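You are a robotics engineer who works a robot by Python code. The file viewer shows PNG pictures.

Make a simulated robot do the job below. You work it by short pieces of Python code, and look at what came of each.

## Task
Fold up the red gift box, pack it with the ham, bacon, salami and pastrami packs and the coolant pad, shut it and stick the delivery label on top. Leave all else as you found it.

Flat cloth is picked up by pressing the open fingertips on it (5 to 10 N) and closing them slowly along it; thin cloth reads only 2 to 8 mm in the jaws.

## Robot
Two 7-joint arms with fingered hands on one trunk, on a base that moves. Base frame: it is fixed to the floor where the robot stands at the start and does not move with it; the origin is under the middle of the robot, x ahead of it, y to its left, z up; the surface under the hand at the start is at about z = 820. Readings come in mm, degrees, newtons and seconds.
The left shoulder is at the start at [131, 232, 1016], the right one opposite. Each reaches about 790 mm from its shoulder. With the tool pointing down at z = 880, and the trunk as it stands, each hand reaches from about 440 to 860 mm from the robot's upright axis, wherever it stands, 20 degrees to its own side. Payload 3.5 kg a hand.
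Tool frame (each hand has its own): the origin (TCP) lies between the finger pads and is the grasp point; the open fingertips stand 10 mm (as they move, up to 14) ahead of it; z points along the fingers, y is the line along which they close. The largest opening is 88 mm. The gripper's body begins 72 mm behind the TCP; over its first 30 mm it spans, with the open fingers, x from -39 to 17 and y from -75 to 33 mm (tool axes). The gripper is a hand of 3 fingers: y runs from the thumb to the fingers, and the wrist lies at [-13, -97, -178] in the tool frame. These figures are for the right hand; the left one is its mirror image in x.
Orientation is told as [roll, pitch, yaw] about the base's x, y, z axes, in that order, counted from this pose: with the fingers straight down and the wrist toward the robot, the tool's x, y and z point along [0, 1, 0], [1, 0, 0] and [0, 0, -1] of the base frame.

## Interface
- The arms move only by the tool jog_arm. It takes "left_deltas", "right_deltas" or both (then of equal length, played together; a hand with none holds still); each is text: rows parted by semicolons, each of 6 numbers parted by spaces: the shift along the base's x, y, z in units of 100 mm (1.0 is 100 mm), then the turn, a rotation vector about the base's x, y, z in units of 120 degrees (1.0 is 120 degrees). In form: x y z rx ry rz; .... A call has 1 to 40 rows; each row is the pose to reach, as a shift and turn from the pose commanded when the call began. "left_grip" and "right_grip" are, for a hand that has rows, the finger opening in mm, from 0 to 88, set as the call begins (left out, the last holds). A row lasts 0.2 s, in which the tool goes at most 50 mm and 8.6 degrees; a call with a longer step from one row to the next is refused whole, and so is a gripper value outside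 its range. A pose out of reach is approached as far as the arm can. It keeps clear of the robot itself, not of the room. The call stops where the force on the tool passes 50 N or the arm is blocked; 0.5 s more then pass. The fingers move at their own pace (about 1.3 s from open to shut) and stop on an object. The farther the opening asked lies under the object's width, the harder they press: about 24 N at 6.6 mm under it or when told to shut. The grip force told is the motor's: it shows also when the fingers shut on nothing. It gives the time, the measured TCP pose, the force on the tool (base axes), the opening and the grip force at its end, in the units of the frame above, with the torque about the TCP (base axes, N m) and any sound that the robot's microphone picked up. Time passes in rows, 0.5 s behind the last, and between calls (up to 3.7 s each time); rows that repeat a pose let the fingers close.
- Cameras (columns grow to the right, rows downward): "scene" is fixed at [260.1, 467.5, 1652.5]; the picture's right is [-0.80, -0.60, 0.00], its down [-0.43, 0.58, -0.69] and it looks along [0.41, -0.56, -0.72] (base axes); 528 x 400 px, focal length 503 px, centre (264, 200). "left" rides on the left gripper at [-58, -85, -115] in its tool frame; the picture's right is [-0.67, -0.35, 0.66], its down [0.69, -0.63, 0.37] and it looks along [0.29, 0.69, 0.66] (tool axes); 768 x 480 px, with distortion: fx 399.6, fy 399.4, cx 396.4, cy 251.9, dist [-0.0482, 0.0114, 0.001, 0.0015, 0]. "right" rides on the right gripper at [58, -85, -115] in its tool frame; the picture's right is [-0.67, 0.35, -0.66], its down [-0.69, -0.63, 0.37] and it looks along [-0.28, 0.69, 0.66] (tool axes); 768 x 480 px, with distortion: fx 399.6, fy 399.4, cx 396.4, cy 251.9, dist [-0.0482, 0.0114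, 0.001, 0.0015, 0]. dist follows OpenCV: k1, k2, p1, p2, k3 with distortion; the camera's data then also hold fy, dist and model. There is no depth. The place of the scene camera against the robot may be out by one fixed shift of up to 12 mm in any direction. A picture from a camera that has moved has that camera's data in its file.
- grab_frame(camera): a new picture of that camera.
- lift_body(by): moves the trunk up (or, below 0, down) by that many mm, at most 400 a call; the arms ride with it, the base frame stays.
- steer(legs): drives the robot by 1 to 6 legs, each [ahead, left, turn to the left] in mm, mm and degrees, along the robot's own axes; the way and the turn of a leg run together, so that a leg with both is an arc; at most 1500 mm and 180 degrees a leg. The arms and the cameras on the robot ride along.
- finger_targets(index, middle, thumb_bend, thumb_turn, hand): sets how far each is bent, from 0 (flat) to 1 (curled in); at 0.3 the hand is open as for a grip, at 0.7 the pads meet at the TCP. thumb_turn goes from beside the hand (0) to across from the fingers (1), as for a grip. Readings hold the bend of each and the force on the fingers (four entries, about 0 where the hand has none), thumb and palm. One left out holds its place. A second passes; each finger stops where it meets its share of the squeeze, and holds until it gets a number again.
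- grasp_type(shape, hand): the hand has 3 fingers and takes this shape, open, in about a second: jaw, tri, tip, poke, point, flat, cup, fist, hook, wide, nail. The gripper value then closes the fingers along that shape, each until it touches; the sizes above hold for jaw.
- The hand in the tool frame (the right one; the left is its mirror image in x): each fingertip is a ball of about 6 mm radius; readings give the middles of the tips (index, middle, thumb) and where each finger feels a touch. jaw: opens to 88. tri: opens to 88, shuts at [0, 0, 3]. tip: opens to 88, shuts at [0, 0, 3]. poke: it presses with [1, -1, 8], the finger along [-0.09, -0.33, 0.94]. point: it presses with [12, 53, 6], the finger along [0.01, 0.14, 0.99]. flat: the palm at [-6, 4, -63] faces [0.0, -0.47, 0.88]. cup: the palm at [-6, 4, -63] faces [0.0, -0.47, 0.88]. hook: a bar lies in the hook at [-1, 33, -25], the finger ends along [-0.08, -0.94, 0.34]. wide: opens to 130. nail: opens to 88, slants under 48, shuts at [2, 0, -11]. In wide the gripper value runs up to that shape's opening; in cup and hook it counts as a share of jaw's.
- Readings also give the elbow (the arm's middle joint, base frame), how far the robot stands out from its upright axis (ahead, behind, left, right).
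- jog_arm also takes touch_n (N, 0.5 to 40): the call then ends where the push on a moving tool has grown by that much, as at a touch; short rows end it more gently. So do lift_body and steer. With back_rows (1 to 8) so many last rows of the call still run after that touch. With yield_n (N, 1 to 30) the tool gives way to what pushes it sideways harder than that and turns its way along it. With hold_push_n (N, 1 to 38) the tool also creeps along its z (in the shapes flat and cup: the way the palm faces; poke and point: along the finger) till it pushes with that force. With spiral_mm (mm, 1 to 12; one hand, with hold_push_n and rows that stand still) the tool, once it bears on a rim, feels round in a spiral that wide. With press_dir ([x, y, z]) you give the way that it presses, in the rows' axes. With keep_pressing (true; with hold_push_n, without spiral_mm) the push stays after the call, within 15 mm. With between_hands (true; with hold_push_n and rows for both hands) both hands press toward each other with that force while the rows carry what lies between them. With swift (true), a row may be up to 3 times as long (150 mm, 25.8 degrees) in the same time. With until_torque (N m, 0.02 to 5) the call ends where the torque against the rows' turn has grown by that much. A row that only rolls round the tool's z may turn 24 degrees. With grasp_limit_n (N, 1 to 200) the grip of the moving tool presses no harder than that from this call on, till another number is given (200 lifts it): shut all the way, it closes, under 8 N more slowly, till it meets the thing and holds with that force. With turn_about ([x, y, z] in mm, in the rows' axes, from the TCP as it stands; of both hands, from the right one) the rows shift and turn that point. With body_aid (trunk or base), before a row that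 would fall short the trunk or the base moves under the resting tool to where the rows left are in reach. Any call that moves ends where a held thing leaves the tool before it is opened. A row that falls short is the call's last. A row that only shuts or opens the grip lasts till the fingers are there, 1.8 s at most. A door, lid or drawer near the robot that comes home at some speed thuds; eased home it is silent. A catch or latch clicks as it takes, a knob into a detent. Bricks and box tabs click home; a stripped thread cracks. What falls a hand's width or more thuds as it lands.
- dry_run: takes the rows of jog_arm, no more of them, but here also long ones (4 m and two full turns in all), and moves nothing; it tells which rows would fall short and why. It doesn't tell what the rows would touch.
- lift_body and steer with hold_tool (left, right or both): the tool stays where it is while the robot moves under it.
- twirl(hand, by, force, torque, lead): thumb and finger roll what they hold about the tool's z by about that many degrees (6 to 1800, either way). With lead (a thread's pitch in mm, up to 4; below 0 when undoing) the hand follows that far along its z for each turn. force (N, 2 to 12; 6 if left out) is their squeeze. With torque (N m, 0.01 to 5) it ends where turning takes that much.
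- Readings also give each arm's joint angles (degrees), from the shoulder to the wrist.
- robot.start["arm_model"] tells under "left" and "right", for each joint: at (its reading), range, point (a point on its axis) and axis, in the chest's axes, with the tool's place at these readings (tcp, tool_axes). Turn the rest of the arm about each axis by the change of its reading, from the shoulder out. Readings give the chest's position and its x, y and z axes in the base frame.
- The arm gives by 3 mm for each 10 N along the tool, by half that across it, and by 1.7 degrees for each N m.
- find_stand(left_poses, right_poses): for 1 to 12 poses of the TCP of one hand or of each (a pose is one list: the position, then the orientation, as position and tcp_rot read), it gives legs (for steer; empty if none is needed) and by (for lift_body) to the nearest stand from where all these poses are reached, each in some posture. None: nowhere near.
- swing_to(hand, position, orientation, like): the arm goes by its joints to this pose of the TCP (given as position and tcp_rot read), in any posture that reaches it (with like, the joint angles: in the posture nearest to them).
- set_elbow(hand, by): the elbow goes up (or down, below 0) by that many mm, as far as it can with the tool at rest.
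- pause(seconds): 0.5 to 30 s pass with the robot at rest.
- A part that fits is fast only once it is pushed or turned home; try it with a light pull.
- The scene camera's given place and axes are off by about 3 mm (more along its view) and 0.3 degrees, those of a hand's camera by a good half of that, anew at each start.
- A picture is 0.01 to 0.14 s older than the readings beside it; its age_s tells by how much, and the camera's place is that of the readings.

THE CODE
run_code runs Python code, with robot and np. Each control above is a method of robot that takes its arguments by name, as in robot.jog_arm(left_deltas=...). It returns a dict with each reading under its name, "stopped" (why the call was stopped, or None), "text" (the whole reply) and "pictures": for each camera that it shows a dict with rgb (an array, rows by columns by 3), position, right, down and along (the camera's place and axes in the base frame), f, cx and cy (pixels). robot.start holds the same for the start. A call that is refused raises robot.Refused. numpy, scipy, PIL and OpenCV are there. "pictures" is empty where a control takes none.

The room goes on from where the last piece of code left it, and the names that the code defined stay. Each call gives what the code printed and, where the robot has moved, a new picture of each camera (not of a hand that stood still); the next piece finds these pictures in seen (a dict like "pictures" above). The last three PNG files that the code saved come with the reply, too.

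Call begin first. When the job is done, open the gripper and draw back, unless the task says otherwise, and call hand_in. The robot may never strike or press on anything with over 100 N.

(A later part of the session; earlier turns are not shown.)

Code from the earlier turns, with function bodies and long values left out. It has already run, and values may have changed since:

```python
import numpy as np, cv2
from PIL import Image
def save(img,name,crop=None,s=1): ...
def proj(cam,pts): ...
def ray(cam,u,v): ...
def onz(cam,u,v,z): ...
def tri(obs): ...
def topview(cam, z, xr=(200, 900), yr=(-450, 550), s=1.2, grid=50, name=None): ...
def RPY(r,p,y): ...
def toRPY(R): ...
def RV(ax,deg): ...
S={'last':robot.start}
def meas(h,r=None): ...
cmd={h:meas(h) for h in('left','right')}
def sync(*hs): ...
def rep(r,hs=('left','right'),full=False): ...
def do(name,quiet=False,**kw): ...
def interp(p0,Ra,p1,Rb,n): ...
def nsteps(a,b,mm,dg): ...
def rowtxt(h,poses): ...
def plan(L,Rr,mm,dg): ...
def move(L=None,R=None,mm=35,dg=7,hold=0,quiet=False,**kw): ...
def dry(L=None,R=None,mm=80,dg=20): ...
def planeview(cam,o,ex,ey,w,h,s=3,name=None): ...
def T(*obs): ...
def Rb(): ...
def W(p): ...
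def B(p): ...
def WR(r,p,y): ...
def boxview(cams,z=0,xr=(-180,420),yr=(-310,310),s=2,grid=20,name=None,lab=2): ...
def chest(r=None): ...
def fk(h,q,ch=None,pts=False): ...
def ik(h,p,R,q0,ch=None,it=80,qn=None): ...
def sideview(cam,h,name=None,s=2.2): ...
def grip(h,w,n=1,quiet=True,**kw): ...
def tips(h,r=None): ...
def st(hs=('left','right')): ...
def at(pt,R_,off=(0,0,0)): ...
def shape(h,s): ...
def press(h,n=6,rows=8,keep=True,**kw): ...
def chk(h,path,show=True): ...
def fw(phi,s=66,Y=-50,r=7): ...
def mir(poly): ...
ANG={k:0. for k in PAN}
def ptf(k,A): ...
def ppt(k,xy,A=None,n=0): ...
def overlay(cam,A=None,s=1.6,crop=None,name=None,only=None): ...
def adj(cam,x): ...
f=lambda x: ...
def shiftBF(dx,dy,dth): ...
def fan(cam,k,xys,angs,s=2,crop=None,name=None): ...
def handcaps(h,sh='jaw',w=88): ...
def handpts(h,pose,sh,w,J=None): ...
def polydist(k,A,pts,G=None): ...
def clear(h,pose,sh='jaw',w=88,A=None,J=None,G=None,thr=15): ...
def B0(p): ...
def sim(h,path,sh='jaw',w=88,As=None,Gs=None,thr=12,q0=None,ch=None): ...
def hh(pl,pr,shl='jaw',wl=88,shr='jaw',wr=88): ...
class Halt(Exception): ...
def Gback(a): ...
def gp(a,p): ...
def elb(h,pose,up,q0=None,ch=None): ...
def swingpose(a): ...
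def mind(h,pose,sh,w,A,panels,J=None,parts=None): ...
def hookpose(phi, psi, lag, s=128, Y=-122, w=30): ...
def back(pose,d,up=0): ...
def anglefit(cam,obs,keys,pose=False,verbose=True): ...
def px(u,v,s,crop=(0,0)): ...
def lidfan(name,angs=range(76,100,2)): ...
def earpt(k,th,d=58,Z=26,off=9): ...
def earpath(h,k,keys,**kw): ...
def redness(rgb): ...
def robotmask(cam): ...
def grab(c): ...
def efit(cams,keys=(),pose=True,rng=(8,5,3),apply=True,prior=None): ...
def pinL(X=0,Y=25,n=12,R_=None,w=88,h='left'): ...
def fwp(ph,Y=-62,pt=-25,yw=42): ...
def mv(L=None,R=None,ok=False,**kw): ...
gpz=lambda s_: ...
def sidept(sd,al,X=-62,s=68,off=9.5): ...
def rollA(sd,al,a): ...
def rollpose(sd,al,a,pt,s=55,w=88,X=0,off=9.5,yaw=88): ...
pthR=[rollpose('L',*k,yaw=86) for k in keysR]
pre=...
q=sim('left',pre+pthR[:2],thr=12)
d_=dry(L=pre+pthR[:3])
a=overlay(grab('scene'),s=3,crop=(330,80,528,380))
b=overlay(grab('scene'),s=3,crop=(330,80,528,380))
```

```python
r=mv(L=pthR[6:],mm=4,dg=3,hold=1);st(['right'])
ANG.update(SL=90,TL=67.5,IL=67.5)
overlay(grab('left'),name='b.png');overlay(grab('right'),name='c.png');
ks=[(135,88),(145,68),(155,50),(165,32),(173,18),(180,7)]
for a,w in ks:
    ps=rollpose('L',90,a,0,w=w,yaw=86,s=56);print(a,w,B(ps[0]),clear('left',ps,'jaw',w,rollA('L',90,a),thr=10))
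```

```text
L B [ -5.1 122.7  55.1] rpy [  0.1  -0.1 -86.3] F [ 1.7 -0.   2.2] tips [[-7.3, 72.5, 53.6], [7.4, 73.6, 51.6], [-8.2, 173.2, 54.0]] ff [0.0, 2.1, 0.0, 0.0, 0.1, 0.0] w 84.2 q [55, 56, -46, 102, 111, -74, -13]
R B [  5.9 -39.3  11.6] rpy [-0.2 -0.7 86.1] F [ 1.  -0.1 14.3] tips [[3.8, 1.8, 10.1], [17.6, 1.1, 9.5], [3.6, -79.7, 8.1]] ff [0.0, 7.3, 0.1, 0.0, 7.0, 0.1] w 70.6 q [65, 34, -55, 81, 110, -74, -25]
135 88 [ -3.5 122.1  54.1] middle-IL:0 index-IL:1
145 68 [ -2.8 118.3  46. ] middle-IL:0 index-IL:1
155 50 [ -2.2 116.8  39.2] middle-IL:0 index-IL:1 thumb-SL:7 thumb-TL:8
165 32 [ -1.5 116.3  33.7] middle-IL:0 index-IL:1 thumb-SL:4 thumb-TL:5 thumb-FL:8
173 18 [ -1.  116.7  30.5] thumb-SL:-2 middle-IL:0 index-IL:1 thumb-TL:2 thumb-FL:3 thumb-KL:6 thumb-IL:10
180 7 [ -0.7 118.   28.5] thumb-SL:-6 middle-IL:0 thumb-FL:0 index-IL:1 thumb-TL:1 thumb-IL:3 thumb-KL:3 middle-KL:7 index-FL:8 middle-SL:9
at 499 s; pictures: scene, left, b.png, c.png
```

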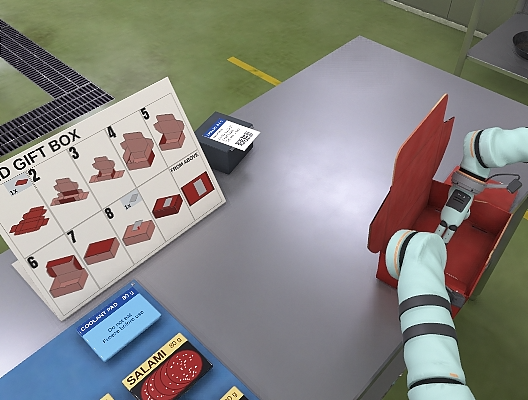

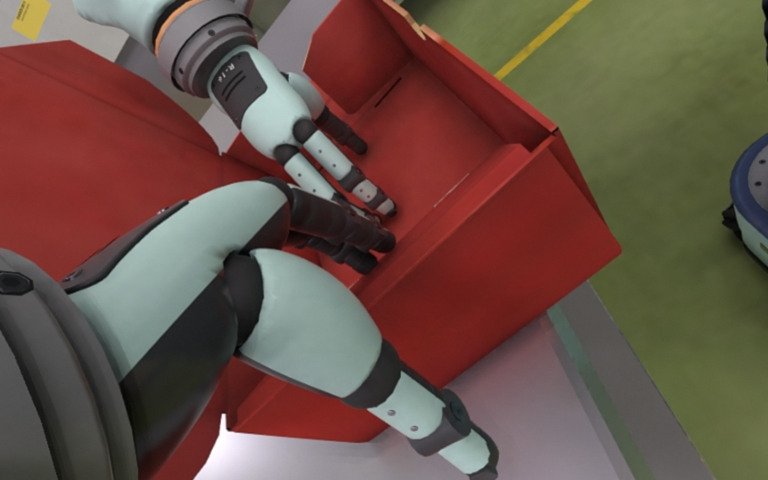

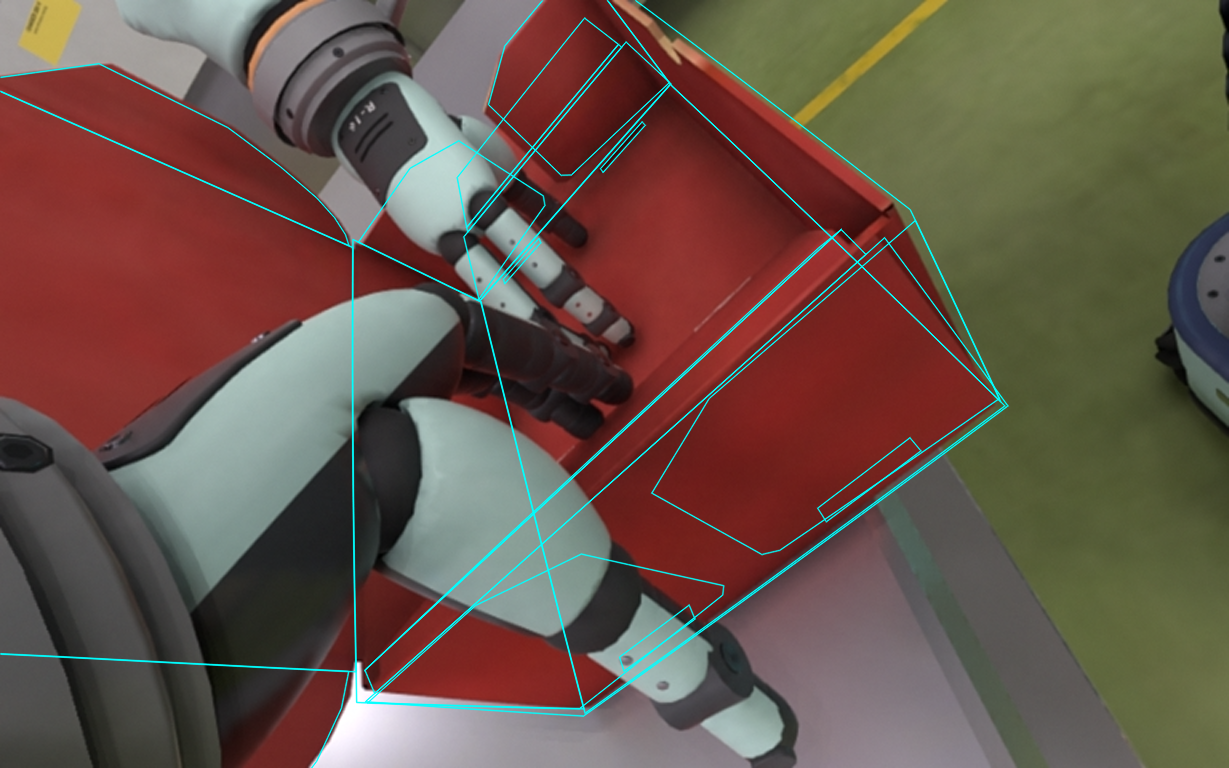

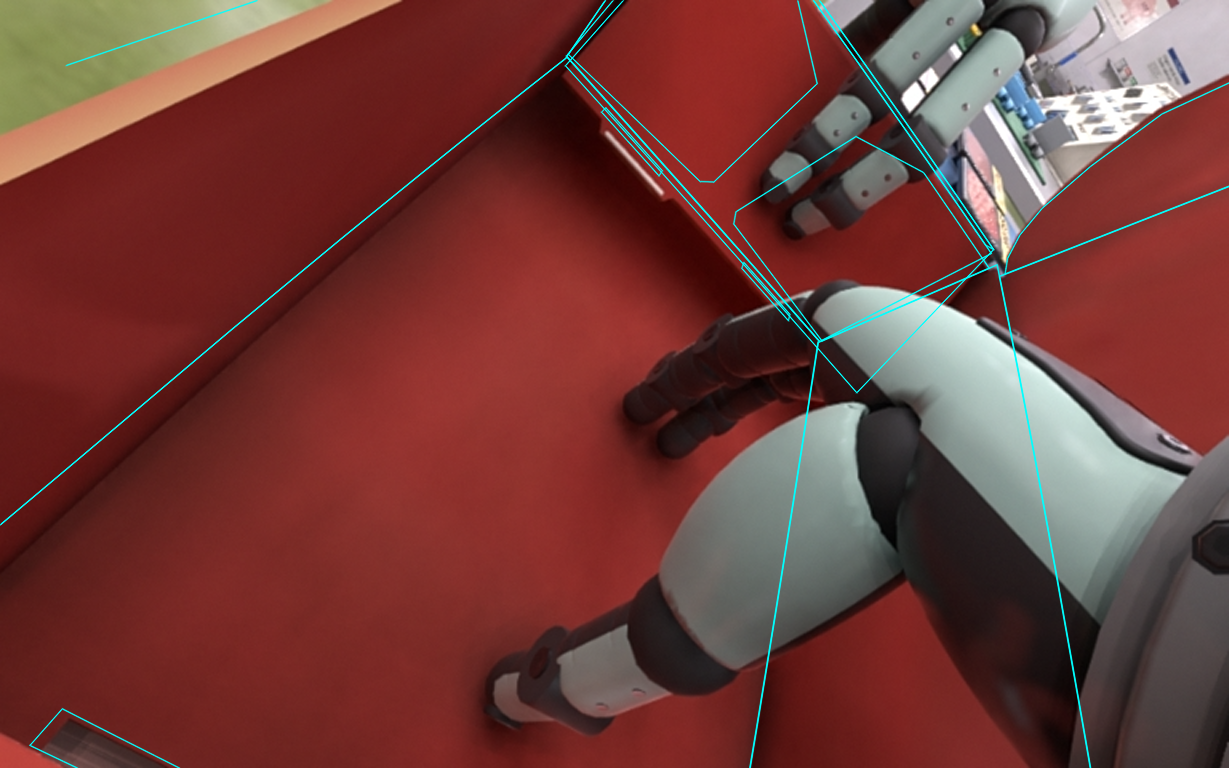

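```python
Rq=WR(0,0,-87)
for w,Y,Z in((68,120,45),(50,119,37),(32,119,31)):
    r=mv(L=at((-3,Y,Z),Rq),left_grip=w,mm=2.5,hold=2,grasp_limit_n=12)
st(['right'])
ANG.update(TL=82,IL=82,F=88)
save(grab('right')['rgb'],'a.png',(250,0,768,330),2.4);save(grab('left')['rgb'],'b.png',(200,0,768,480),2)
```

```text
L B [ -5.6 118.9  43.9] rpy [  0.1  -0.2 -86.7] F [ 0.7 -1.8  2.2] tips [[-7.8, 80.0, 39.3], [6.8, 73.4, 39.9], [-8.2, 155.9, 39.6]] ff [2.3, 0.0, 0.0, 0.0, 0.1, 0.0] w 76.7 q [55, 55, -47, 101, 110, -73, -14]
L B [ -4.  119.5  36.9] rpy [  0.5  -0.1 -87.2] F [-0.8 -1.5  1.9] tips [[-7.3, 81.2, 32.7], [8.1, 73.9, 32.9], [-6.3, 156.5, 32.6]] ff [2.0, 0.0, 0.0, 0.0, 0.0, 0.0] w 76.5 q [54, 54, -47, 100, 110, -73, -16]
L B [ -5.1 117.9  29.6] rpy [  0.5  -0.1 -87.2] F [-0.7 -0.5  2.2] tips [[-7.4, 78.9, 26.0], [7.0, 72.3, 25.6], [-7.4, 154.9, 25.3]] ff [1.7, 0.0, 0.0, 0.0, 0.0, 0.0] w 76.5 q [54, 54, -47, 100, 109, -72, -16]
R B [  5.8 -39.2  11.6] rpy [-0.2 -0.8 86.1] F [ 0.2 -0.1 14.4] tips [[3.7, 1.9, 10.2], [17.3, 1.6, 9.7], [3.0, -79.8, 7.5]] ff [0.0, 7.2, 0.0, 0.0, 6.8, 0.0] w 70.3 q [65, 34, -55, 81, 110, -74, -25]
at 504 s; pictures: scene, left, a.png, b.png
```

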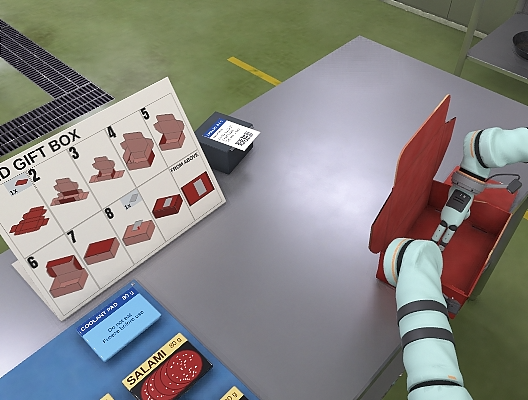

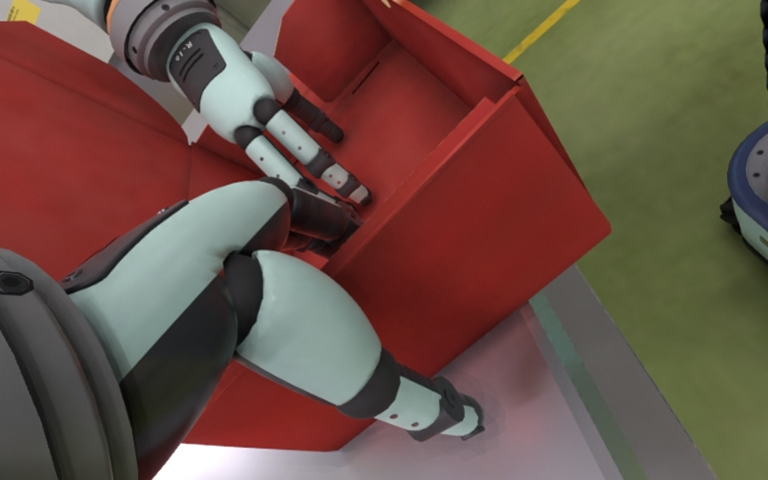

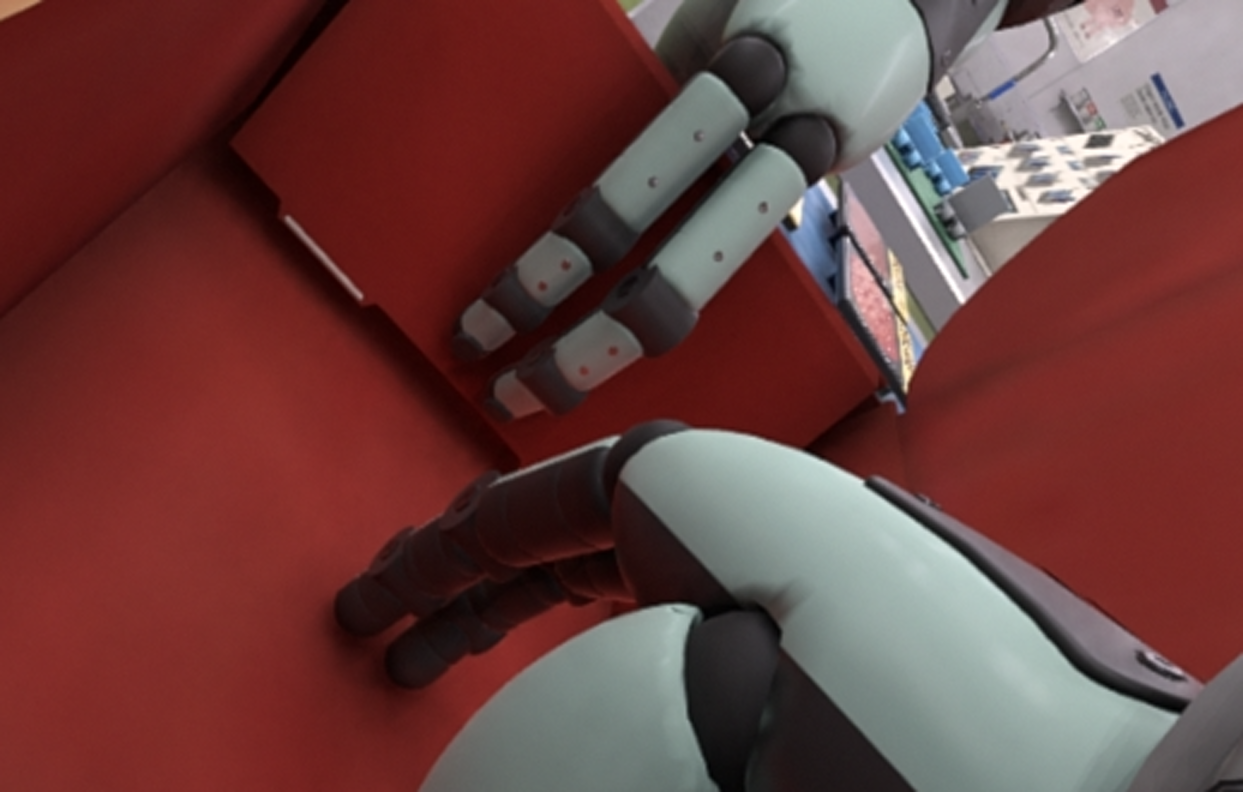

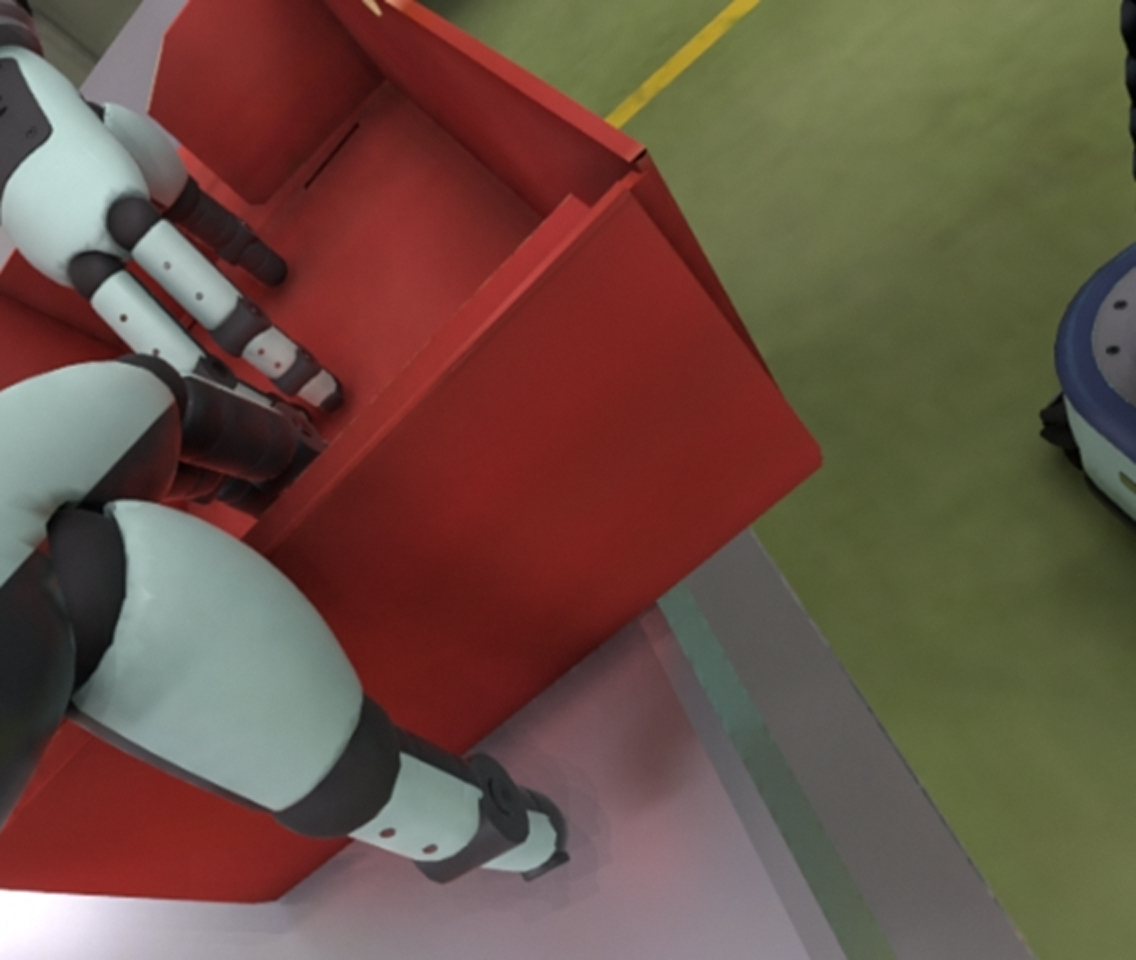

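```python
r=grip('left',20,n=3,grasp_limit_n=200);st(['left']);print(r['left_bend'],r['left_grip_force']);print([l for l in r['text'].split('\n') if not l.startswith(('left_','right_','chest'))])
```

```text
L B [ -4.2 118.6  29.5] rpy [  0.5   0.  -87.2] F [-0.2 -0.7  0.7] tips [[-6.5, 79.6, 25.9], [7.9, 73.0, 25.4], [-6.5, 155.6, 25.3]] ff [1.3, 0.0, 0.1, 0.1, 0.0, 0.1] w 76.5 q [53, 54, -47, 100, 109, -72, -16]
[0.4, 0.33, 0.36, 0.99] 5.1
['t: 512.0', "left joints allow a turn about the tool's z of: [230.0, -120.0]", 'trunk travel left (down, up): [-217.0, 238.0]', 'robot x, y, heading: [-149.0, -211.3, -6.5]', 'stands out: [584.0, 253.0, 508.0, 405.0]']
at 512 s; pictures: scene
```

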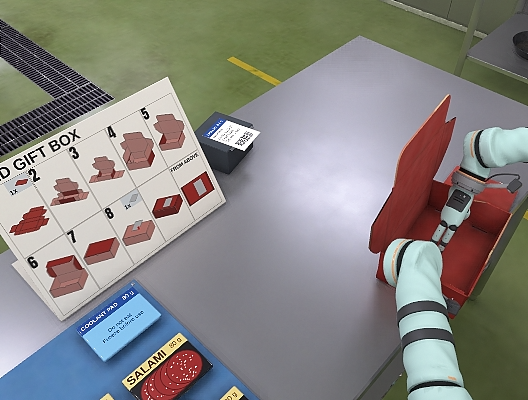

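```python
tipI=np.array(S['last']['left_fingertips'][0]);print(S['last']['left_fingertips'])
def lockpose(sd,a,pt,tipv,s=60,X=-4,off=9,yaw=87):
    sg=1 if sd=='L' else -1
    return at(ppt('I'+sd,(X,sg*(210+s)),rollA(sd,90,a),n=-off),WR(0,pt,-sg*yaw),tipv)
ks=[(150,4),(158,10),(166,15),(174,19),(181,22)]
pth=[lockpose('L',a,pt,tipI) for a,pt in ks]
sim('left',pth,w=66,As=[rollA('L',90,a) for a,_ in ks],thr=12)
print([hh(p,meas('right'),wl=66,wr=70) for p in pth])
```

```text
[[-4.2, 38.8, 3.6], [9.8, 46.1, 4.2], [-0.5, -37.1, 4.2]]
[ -2. 119.  42.] [ 58  53 -50  98 110 -77 -12]  middle-IL:0 index-IL:1 thumb-SL:9 thumb-TL:9
[ -2. 125.  41.] [ 62  53 -53  98 109 -81  -7]  middle-IL:0 index-IL:1 thumb-SL:10 thumb-TL:10
[ -2. 132.  40.] [ 64  53 -56  98 109 -85  -3]  middle-IL:0 index-IL:1 thumb-SL:12 thumb-TL:12
[ -2. 138.  39.] [ 66  52 -58  97 109 -88  -1]  middle-IL:0 index-IL:1
[ -2. 145.  39.] [ 68  52 -60  97 109 -90   1]  middle-IL:0 index-IL:1 middle-KL:6 index-FL:7 middle-SL:8 index-SL:9 palm-IL:10 palm-TL:10
[(58, 'index', 'index'), (63, 'index', 'index'), (67, 'index', 'index'), (72, 'index', 'index'), (77, 'index', 'index')]
at 512 s; pictures: none, as the robot has not moved
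```

```python
sync('left')
for k in range(1,5):
    r=mv(L=pth[k],mm=2.5,dg=2,hold=1,ok=True)
    if np.linalg.norm(r['left_contact_force'])>12 or r['stopped']: break
st(['right'])
save(grab('right')['rgb'],'a.png',(250,0,768,330),2.4)
```

```text
L B [  0.8 124.7  41.6] rpy [ -0.3  10.3 -87. ] F [ 0.5 -2.3 -0.4] tips [[-2.1, 86.7, 31.6], [12.9, 80.6, 29.2], [-1.7, 161.8, 44.1]] ff [1.7, 0.0, 0.0, 0.1, 0.0, 0.0] w 76.8 q [62, 54, -53, 99, 109, -81, -6]
L B [ -0.7 131.4  42.3] rpy [ -0.1  15.  -86.8] F [-0.6 -2.5  1. ] tips [[-3.9, 93.7, 28.3], [11.5, 88.5, 26.3], [-3.3, 168.2, 47.8]] ff [2.9, 0.0, 0.0, 0.1, 0.0, 0.0] w 76.9 q [64, 53, -56, 99, 109, -85, -2]
L B [ -0.4 136.4  42.3] rpy [ -0.1  18.6 -86.9] F [ 0.2 -7.7  5.5] tips [[-3.1, 93.8, 24.6], [12.6, 92.3, 23.7], [-2.9, 172.8, 50.2]] ff [7.2, 1.6, 0.1, 0.1, 0.0, 0.0] w 77.6 q [66, 53, -58, 98, 110, -88, 0]
L B [ -2.4 141.   44.1] rpy [ -0.1  20.9 -86.8] F [ 2.  -9.7  6.9] tips [[-4.1, 98.0, 25.9], [10.5, 96.9, 23.9], [-4.9, 177.0, 53.4]] ff [9.0, 2.9, 0.1, 0.0, 0.1, 0.0] w 77.3 q [68, 53, -59, 99, 110, -90, 2]
R B [  3.8 -39.5  12.3] rpy [-0.  -0.4 86.3] F [-0.3  2.3 14.1] tips [[1.5, 1.6, 10.6], [15.6, -1.2, 9.3], [1.5, -76.6, 9.5]] ff [0.0, 3.0, 0.1, 0.0, 11.4, 0.1] w 65.1 q [65, 34, -55, 81, 110, -74, -24]
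at 520 s; pictures: scene, right, left, a.png
```

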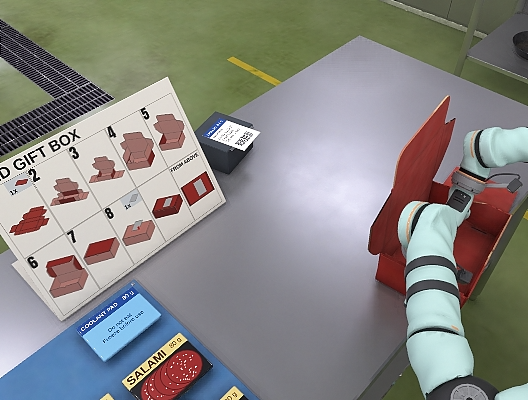

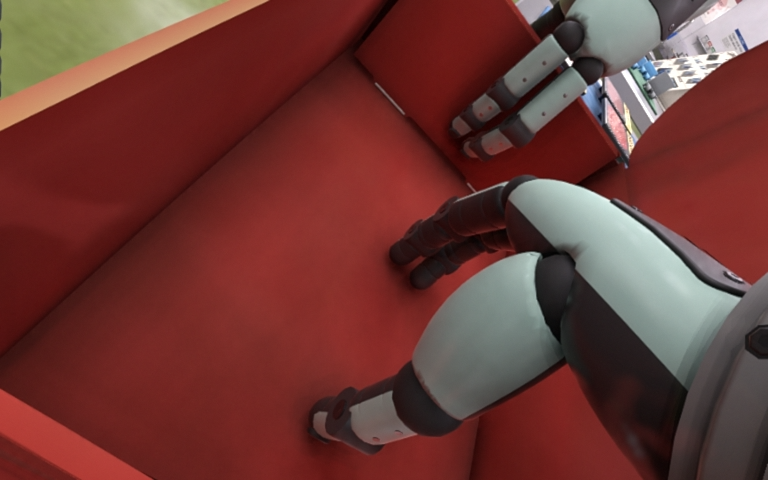

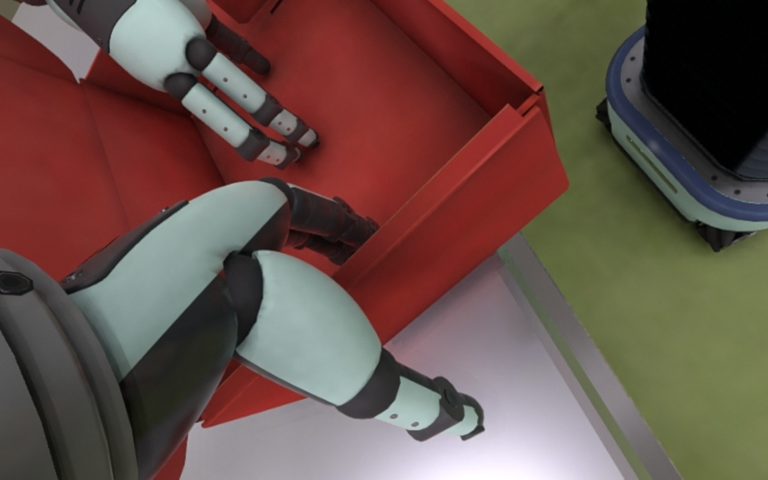

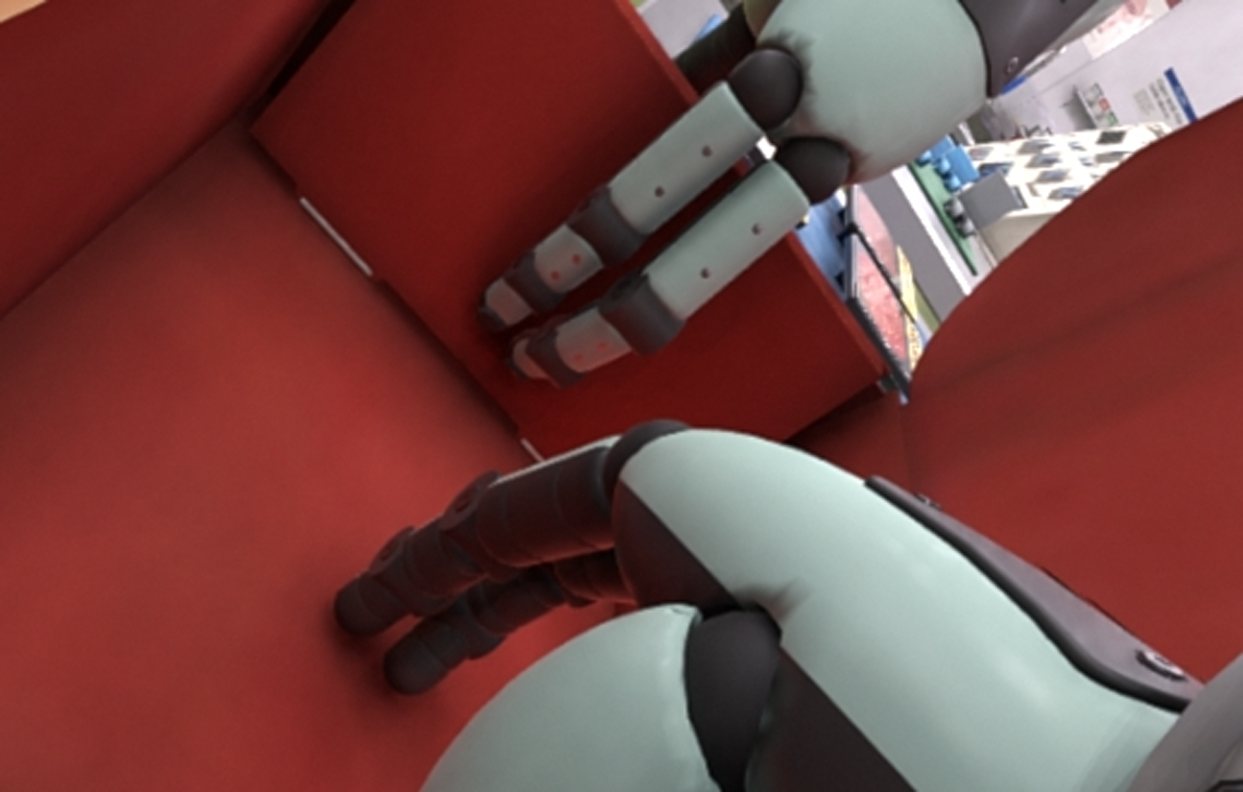

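```python
def fing(h,**kw):
    r=do('finger_targets',quiet=True,hand=h,**kw);st([h]);print(r[h+'_bend'],r[h+'_grip_force'],[l for l in r['text'].split('\n') if not l.startswith(('left','right','chest','t:','trunk','robot x','stands'))]);return r
r=mv(L=lockpose('L',165,12,tipI),mm=2.5,dg=2,hold=1,ok=True)
r=grip('left',76,n=1,grasp_limit_n=6)
r=fing('left',thumb_bend=0.62)
```

```text
L B [ -1.7 131.6  37.6] rpy [ -0.2  12.3 -86.8] F [ 0.1 -1.5  0.2] tips [[-4.2, 94.2, 26.0], [10.6, 89.2, 23.9], [-4.3, 168.6, 41.4]] ff [1.0, 0.1, 0.1, 0.1, 0.0, 0.0] w 75.9 q [62, 54, -54, 99, 109, -82, -5]
L B [ -1.7 132.   37.5] rpy [ -0.2  12.2 -86.9] F [-0.6 -1.   0.8] tips [[-4.1, 89.0, 25.1], [10.6, 89.6, 23.9], [-4.5, 157.7, 37.8]] ff [0.1, 0.7, 0.0, 0.1, 0.0, 0.1] w 54.3 q [62, 54, -54, 99, 109, -82, -5]
[0.36, 0.34, 0.39, 0.98] 0.1 []
at 526 s; pictures: scene, right, left
```

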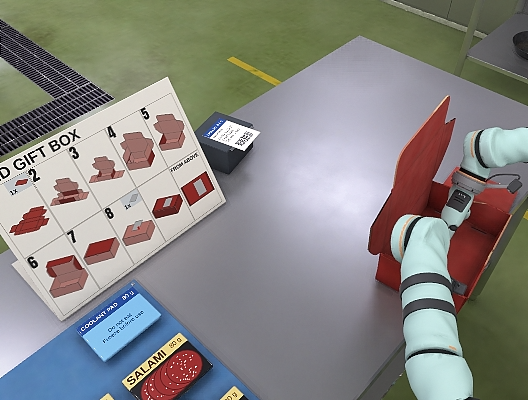

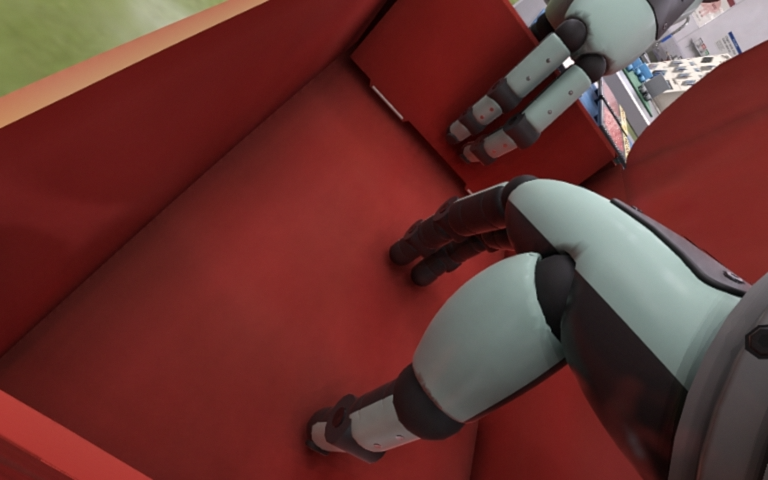

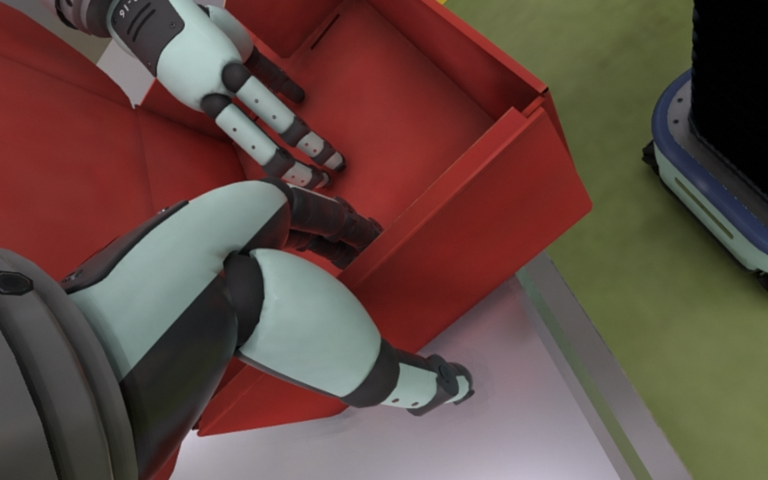

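```python
r=mv(L=at((-2,121,32),WR(0,3,-87)),mm=3,dg=2,hold=1,grasp_limit_n=200)
r=fing('left',thumb_bend=0.68)
r=do('pause',seconds=1,quiet=True);st(['left']);print(r['left_bend'])
```

```text
L B [ -1.3 122.6  33.5] rpy [ -0.3   3.1 -87. ] F [0.1 0.1 1. ] tips [[-3.7, 78.2, 28.0], [11.0, 78.5, 26.8], [-5.6, 138.6, 31.0]] ff [0.0, 0.4, 0.1, 0.0, 0.0, 0.0] w 45.0 q [56, 54, -49, 99, 110, -75, -13]
L B [ -2.9 123.7  33.3] rpy [ -0.3   3.2 -87. ] F [-2.3  3.5  0.5] tips [[-5.3, 79.3, 27.8], [9.4, 79.7, 26.5], [-6.3, 132.1, 32.0]] ff [0.1, 0.7, 0.0, 0.1, 4.8, 0.0] w 37.2 q [56, 54, -49, 99, 110, -75, -13]
[0.36, 0.34, 0.68, 1.0] 2.9 []
L B [ -3.  123.9  33.1] rpy [ -0.3   3.2 -87. ] F [-1.4  5.1 -0.2] tips [[-5.4, 79.5, 27.6], [9.3, 79.9, 26.3], [-5.7, 131.8, 31.6]] ff [0.0, 0.5, 0.0, 0.0, 5.2, 0.0] w 37.2 q [56, 54, -49, 99, 110, -75, -13]
[0.36, 0.34, 0.68, 1.0]
at 529 s; pictures: scene, left
```

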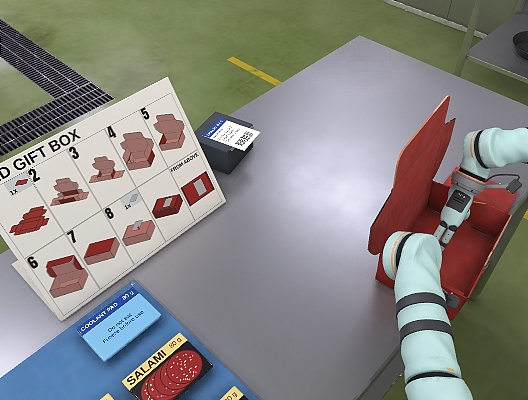

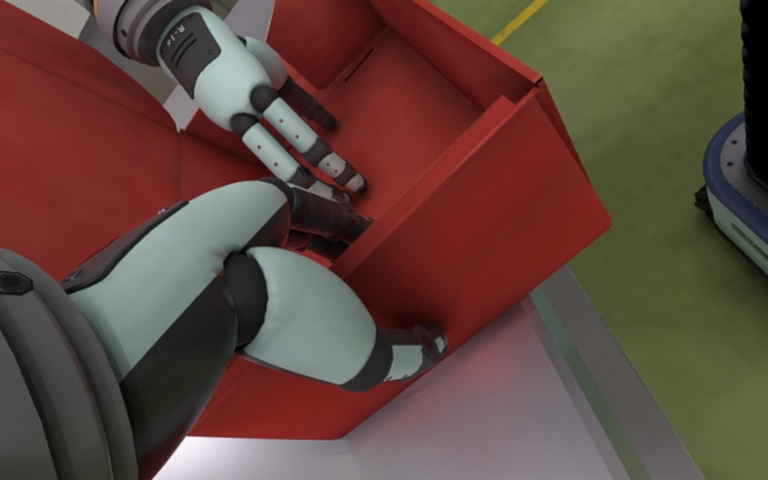

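```python
r=fing('left',index=0.72,middle=0.72)
r=do('pause',seconds=1.5,quiet=True);st();print(r['left_bend'],[l for l in r['text'].split('\n') if not l.startswith(('left','right','chest','t:','trunk','robot x','stands'))])
save(grab('right')['rgb'],'a.png',(250,0,768,330),2.4)
```

```text
L B [ -2.8 121.   33.6] rpy [ -0.5   3.1 -86.7] F [-1.9  0.6 -0.8] tips [[-10.0, 99.3, 27.8], [8.4, 90.6, 27.9], [-2.6, 131.8, 32.6]] ff [9.6, 0.1, 0.0, 0.0, 9.8, 0.0] w 18.7 q [56, 54, -49, 99, 110, -75, -13]
[0.54, 0.47, 0.65, 1.0] 9.8 []
L B [ -2.7 121.5  34. ] rpy [ -0.5   3.1 -86.7] F [-1.5  1.1  2.5] tips [[-9.7, 98.6, 28.3], [8.5, 91.1, 28.3], [-2.5, 132.0, 31.4]] ff [9.3, 0.1, 0.0, 0.0, 10.2, 0.0] w 18.6 q [56, 54, -49, 99, 110, -75, -13]
R B [  5.5 -38.6  13.5] rpy [-0.2 -0.8 86.4] F [ 1.1  0.1 14.9] tips [[3.2, 2.5, 12.1], [17.8, 2.1, 11.0], [3.2, -79.1, 9.3]] ff [0.0, 6.8, 0.0, 0.0, 7.5, 0.0] w 69.3 q [65, 34, -55, 81, 110, -74, -25]
[0.54, 0.47, 0.69, 1.0] []
at 532 s; pictures: scene, left, a.png
```

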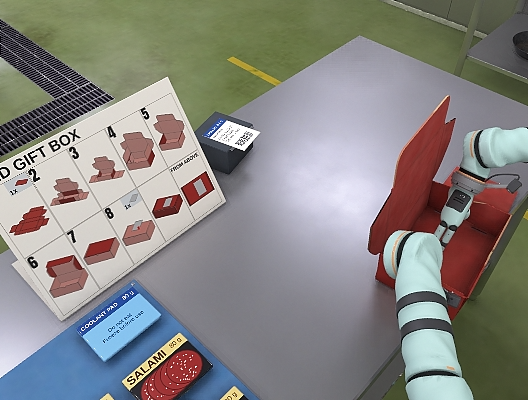

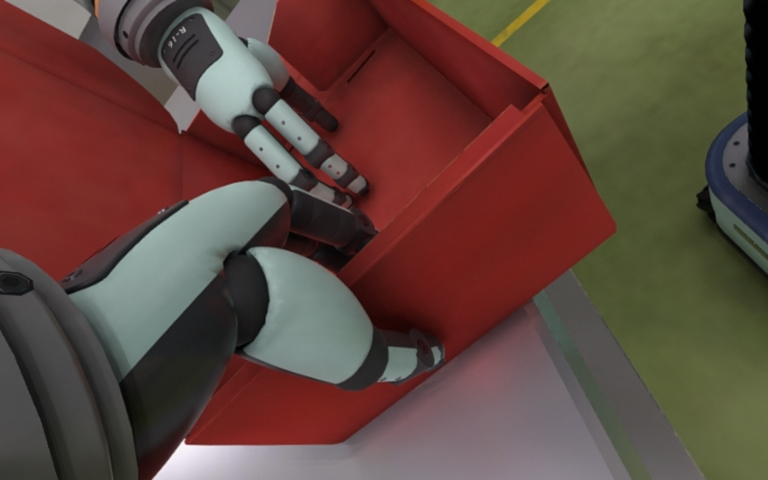

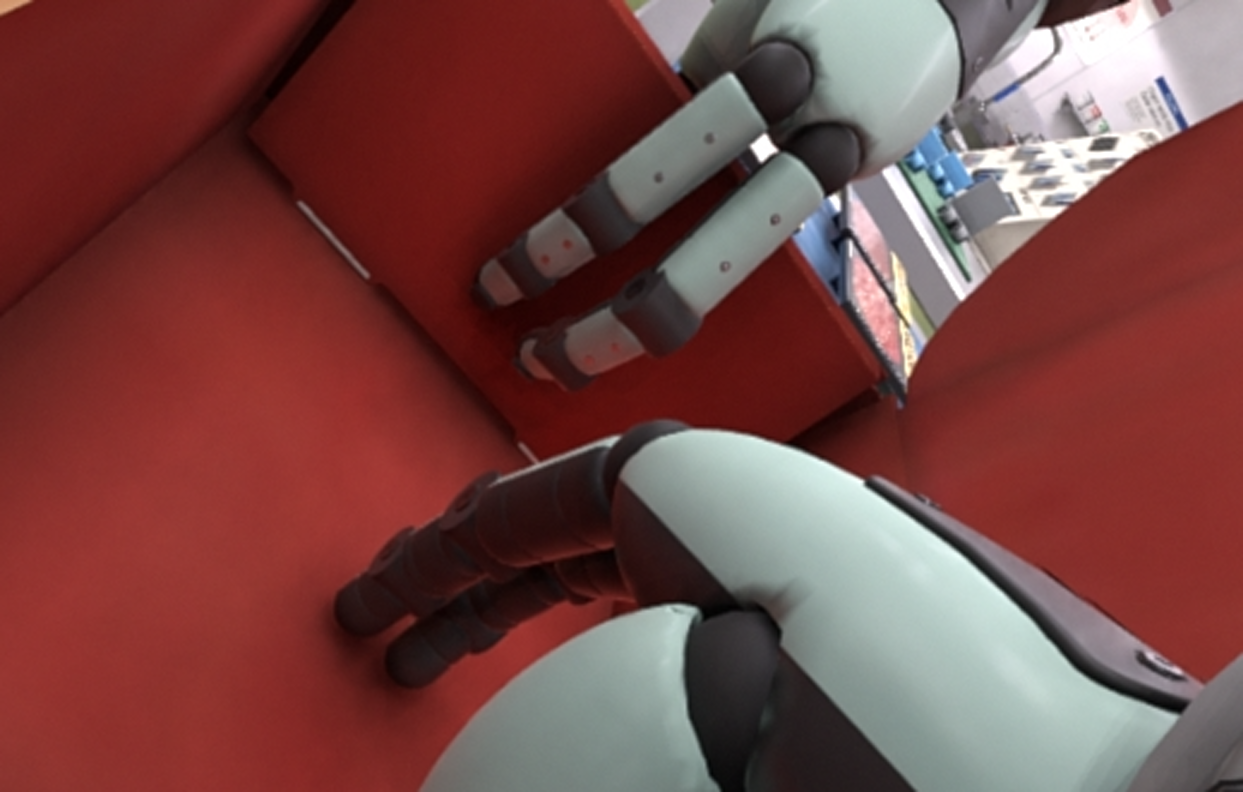

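```python
def extra(r): return [l for l in r['text'].split('\n') if not l.startswith(('left','right','chest','t:','trunk','robot x','stands'))]
r=grip('left',0,n=4);st();print(r['left_bend'],r['left_grip_force'],extra(r))
save(grab('right')['rgb'],'a.png',(250,0,768,330),2.4)
```

```text
L B [ -1.6 123.4  32.5] rpy [ -0.4   3.2 -87. ] F [-3.   3.5 -0.3] tips [[-4.4, 104.9, 28.3], [8.2, 104.3, 29.4], [-0.7, 130.6, 31.1]] ff [14.0, 3.1, 0.0, 0.0, 21.2, 0.0] w 16.3 q [56, 54, -49, 99, 110, -75, -14]
R B [  6.  -38.5  11.5] rpy [-0.2 -0.7 86.5] F [ 0.5 -0.  14.1] tips [[3.6, 2.6, 10.0], [17.6, 1.6, 8.8], [3.8, -79.0, 7.4]] ff [0.1, 6.7, 0.0, 0.0, 7.5, 0.0] w 69.2 q [65, 34, -55, 81, 110, -74, -25]
[0.59, 0.59, 0.69, 1.0] 23.9 []
at 533 s; pictures: scene, left, a.png
```

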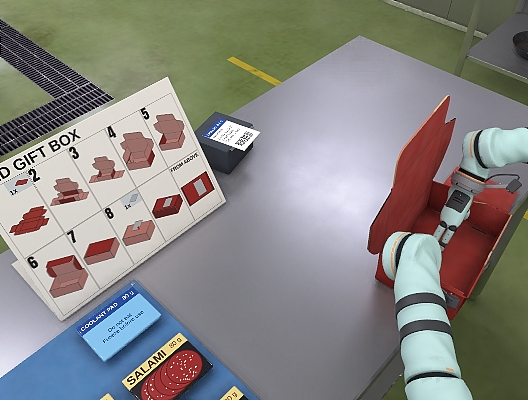

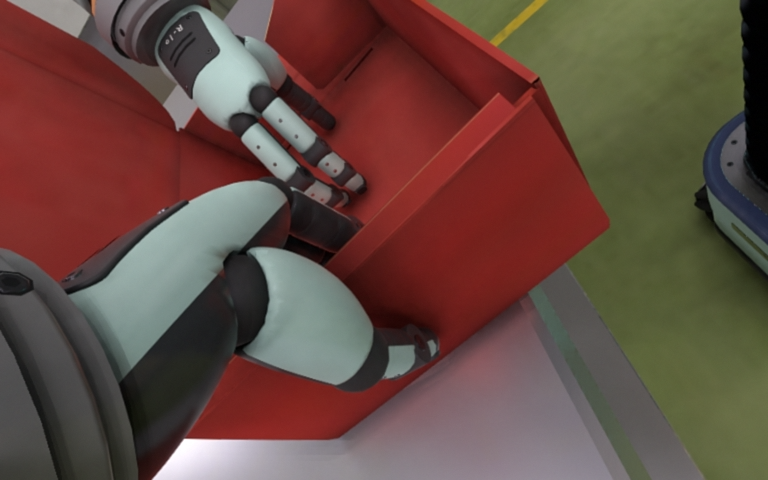

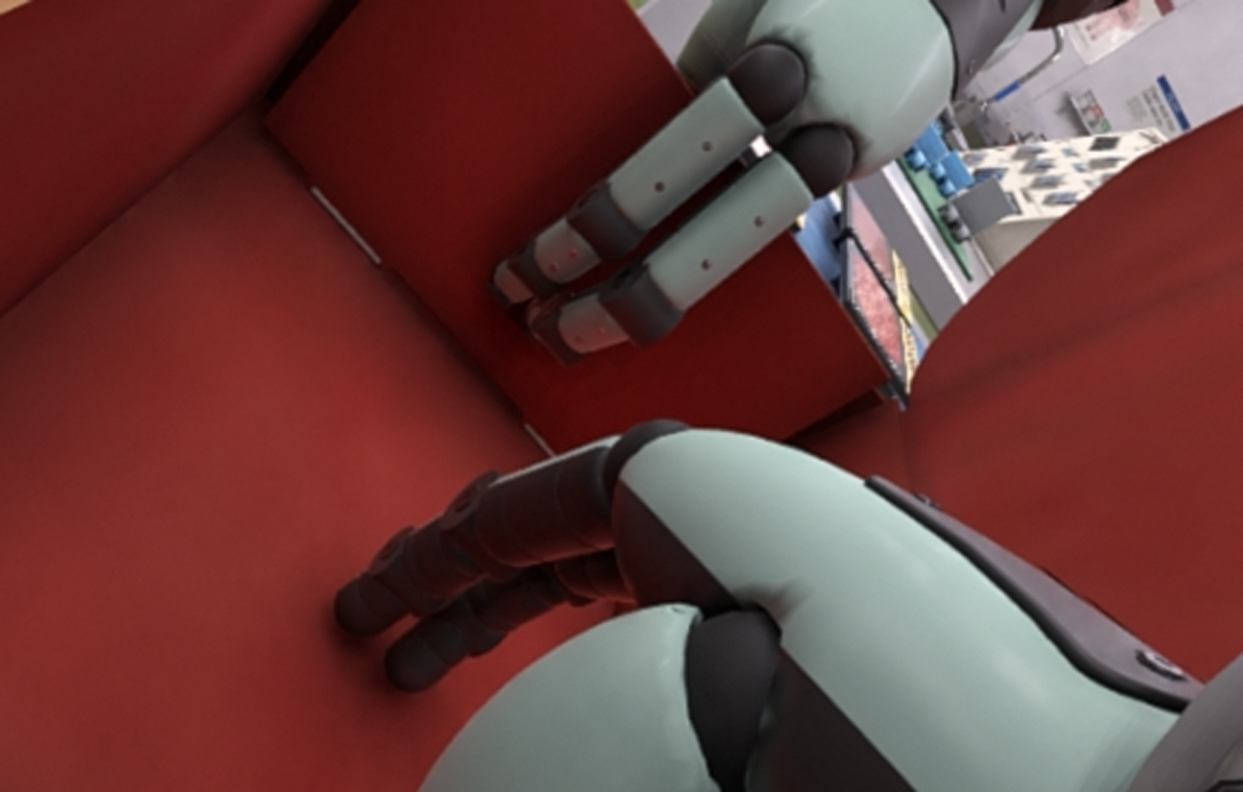

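```python
r=do('pause',seconds=1.5,quiet=True);st(['left']);print(extra(r))
sync('left');p,R_=cmd['left']
for pt in(-2,-7):
    r=mv(L=(p+[0,0,1],WR(0,pt,-87)),dg=1.5,hold=3,ok=True)
    if r['left_width']<12: break
save(grab('right')['rgb'],'a.png',(250,0,768,330),2.4)
```

```text
L B [ -1.4 123.1  31.2] rpy [ -0.4   3.4 -86.8] F [-0.6  5.5 -0.6] tips [[-6.1, 109.9, 27.7], [8.2, 108.7, 29.7], [-0.9, 126.5, 30.5]] ff [12.3, 2.5, 0.0, 0.1, 21.1, 0.0] w 10.5 q [56, 54, -49, 99, 110, -75, -13]
[]
L B [ -0.9 123.3  31. ] rpy [  0.1  -2.  -87.1] F [-0.9  5.5  0.3] tips [[-5.6, 109.8, 28.6], [8.6, 108.8, 30.9], [-0.4, 126.7, 30.0]] ff [11.5, 3.8, 0.0, 0.1, 20.6, 0.0] w 10.8 q [52, 55, -46, 99, 111, -72, -20]
at 537 s; pictures: scene, left, a.png
```

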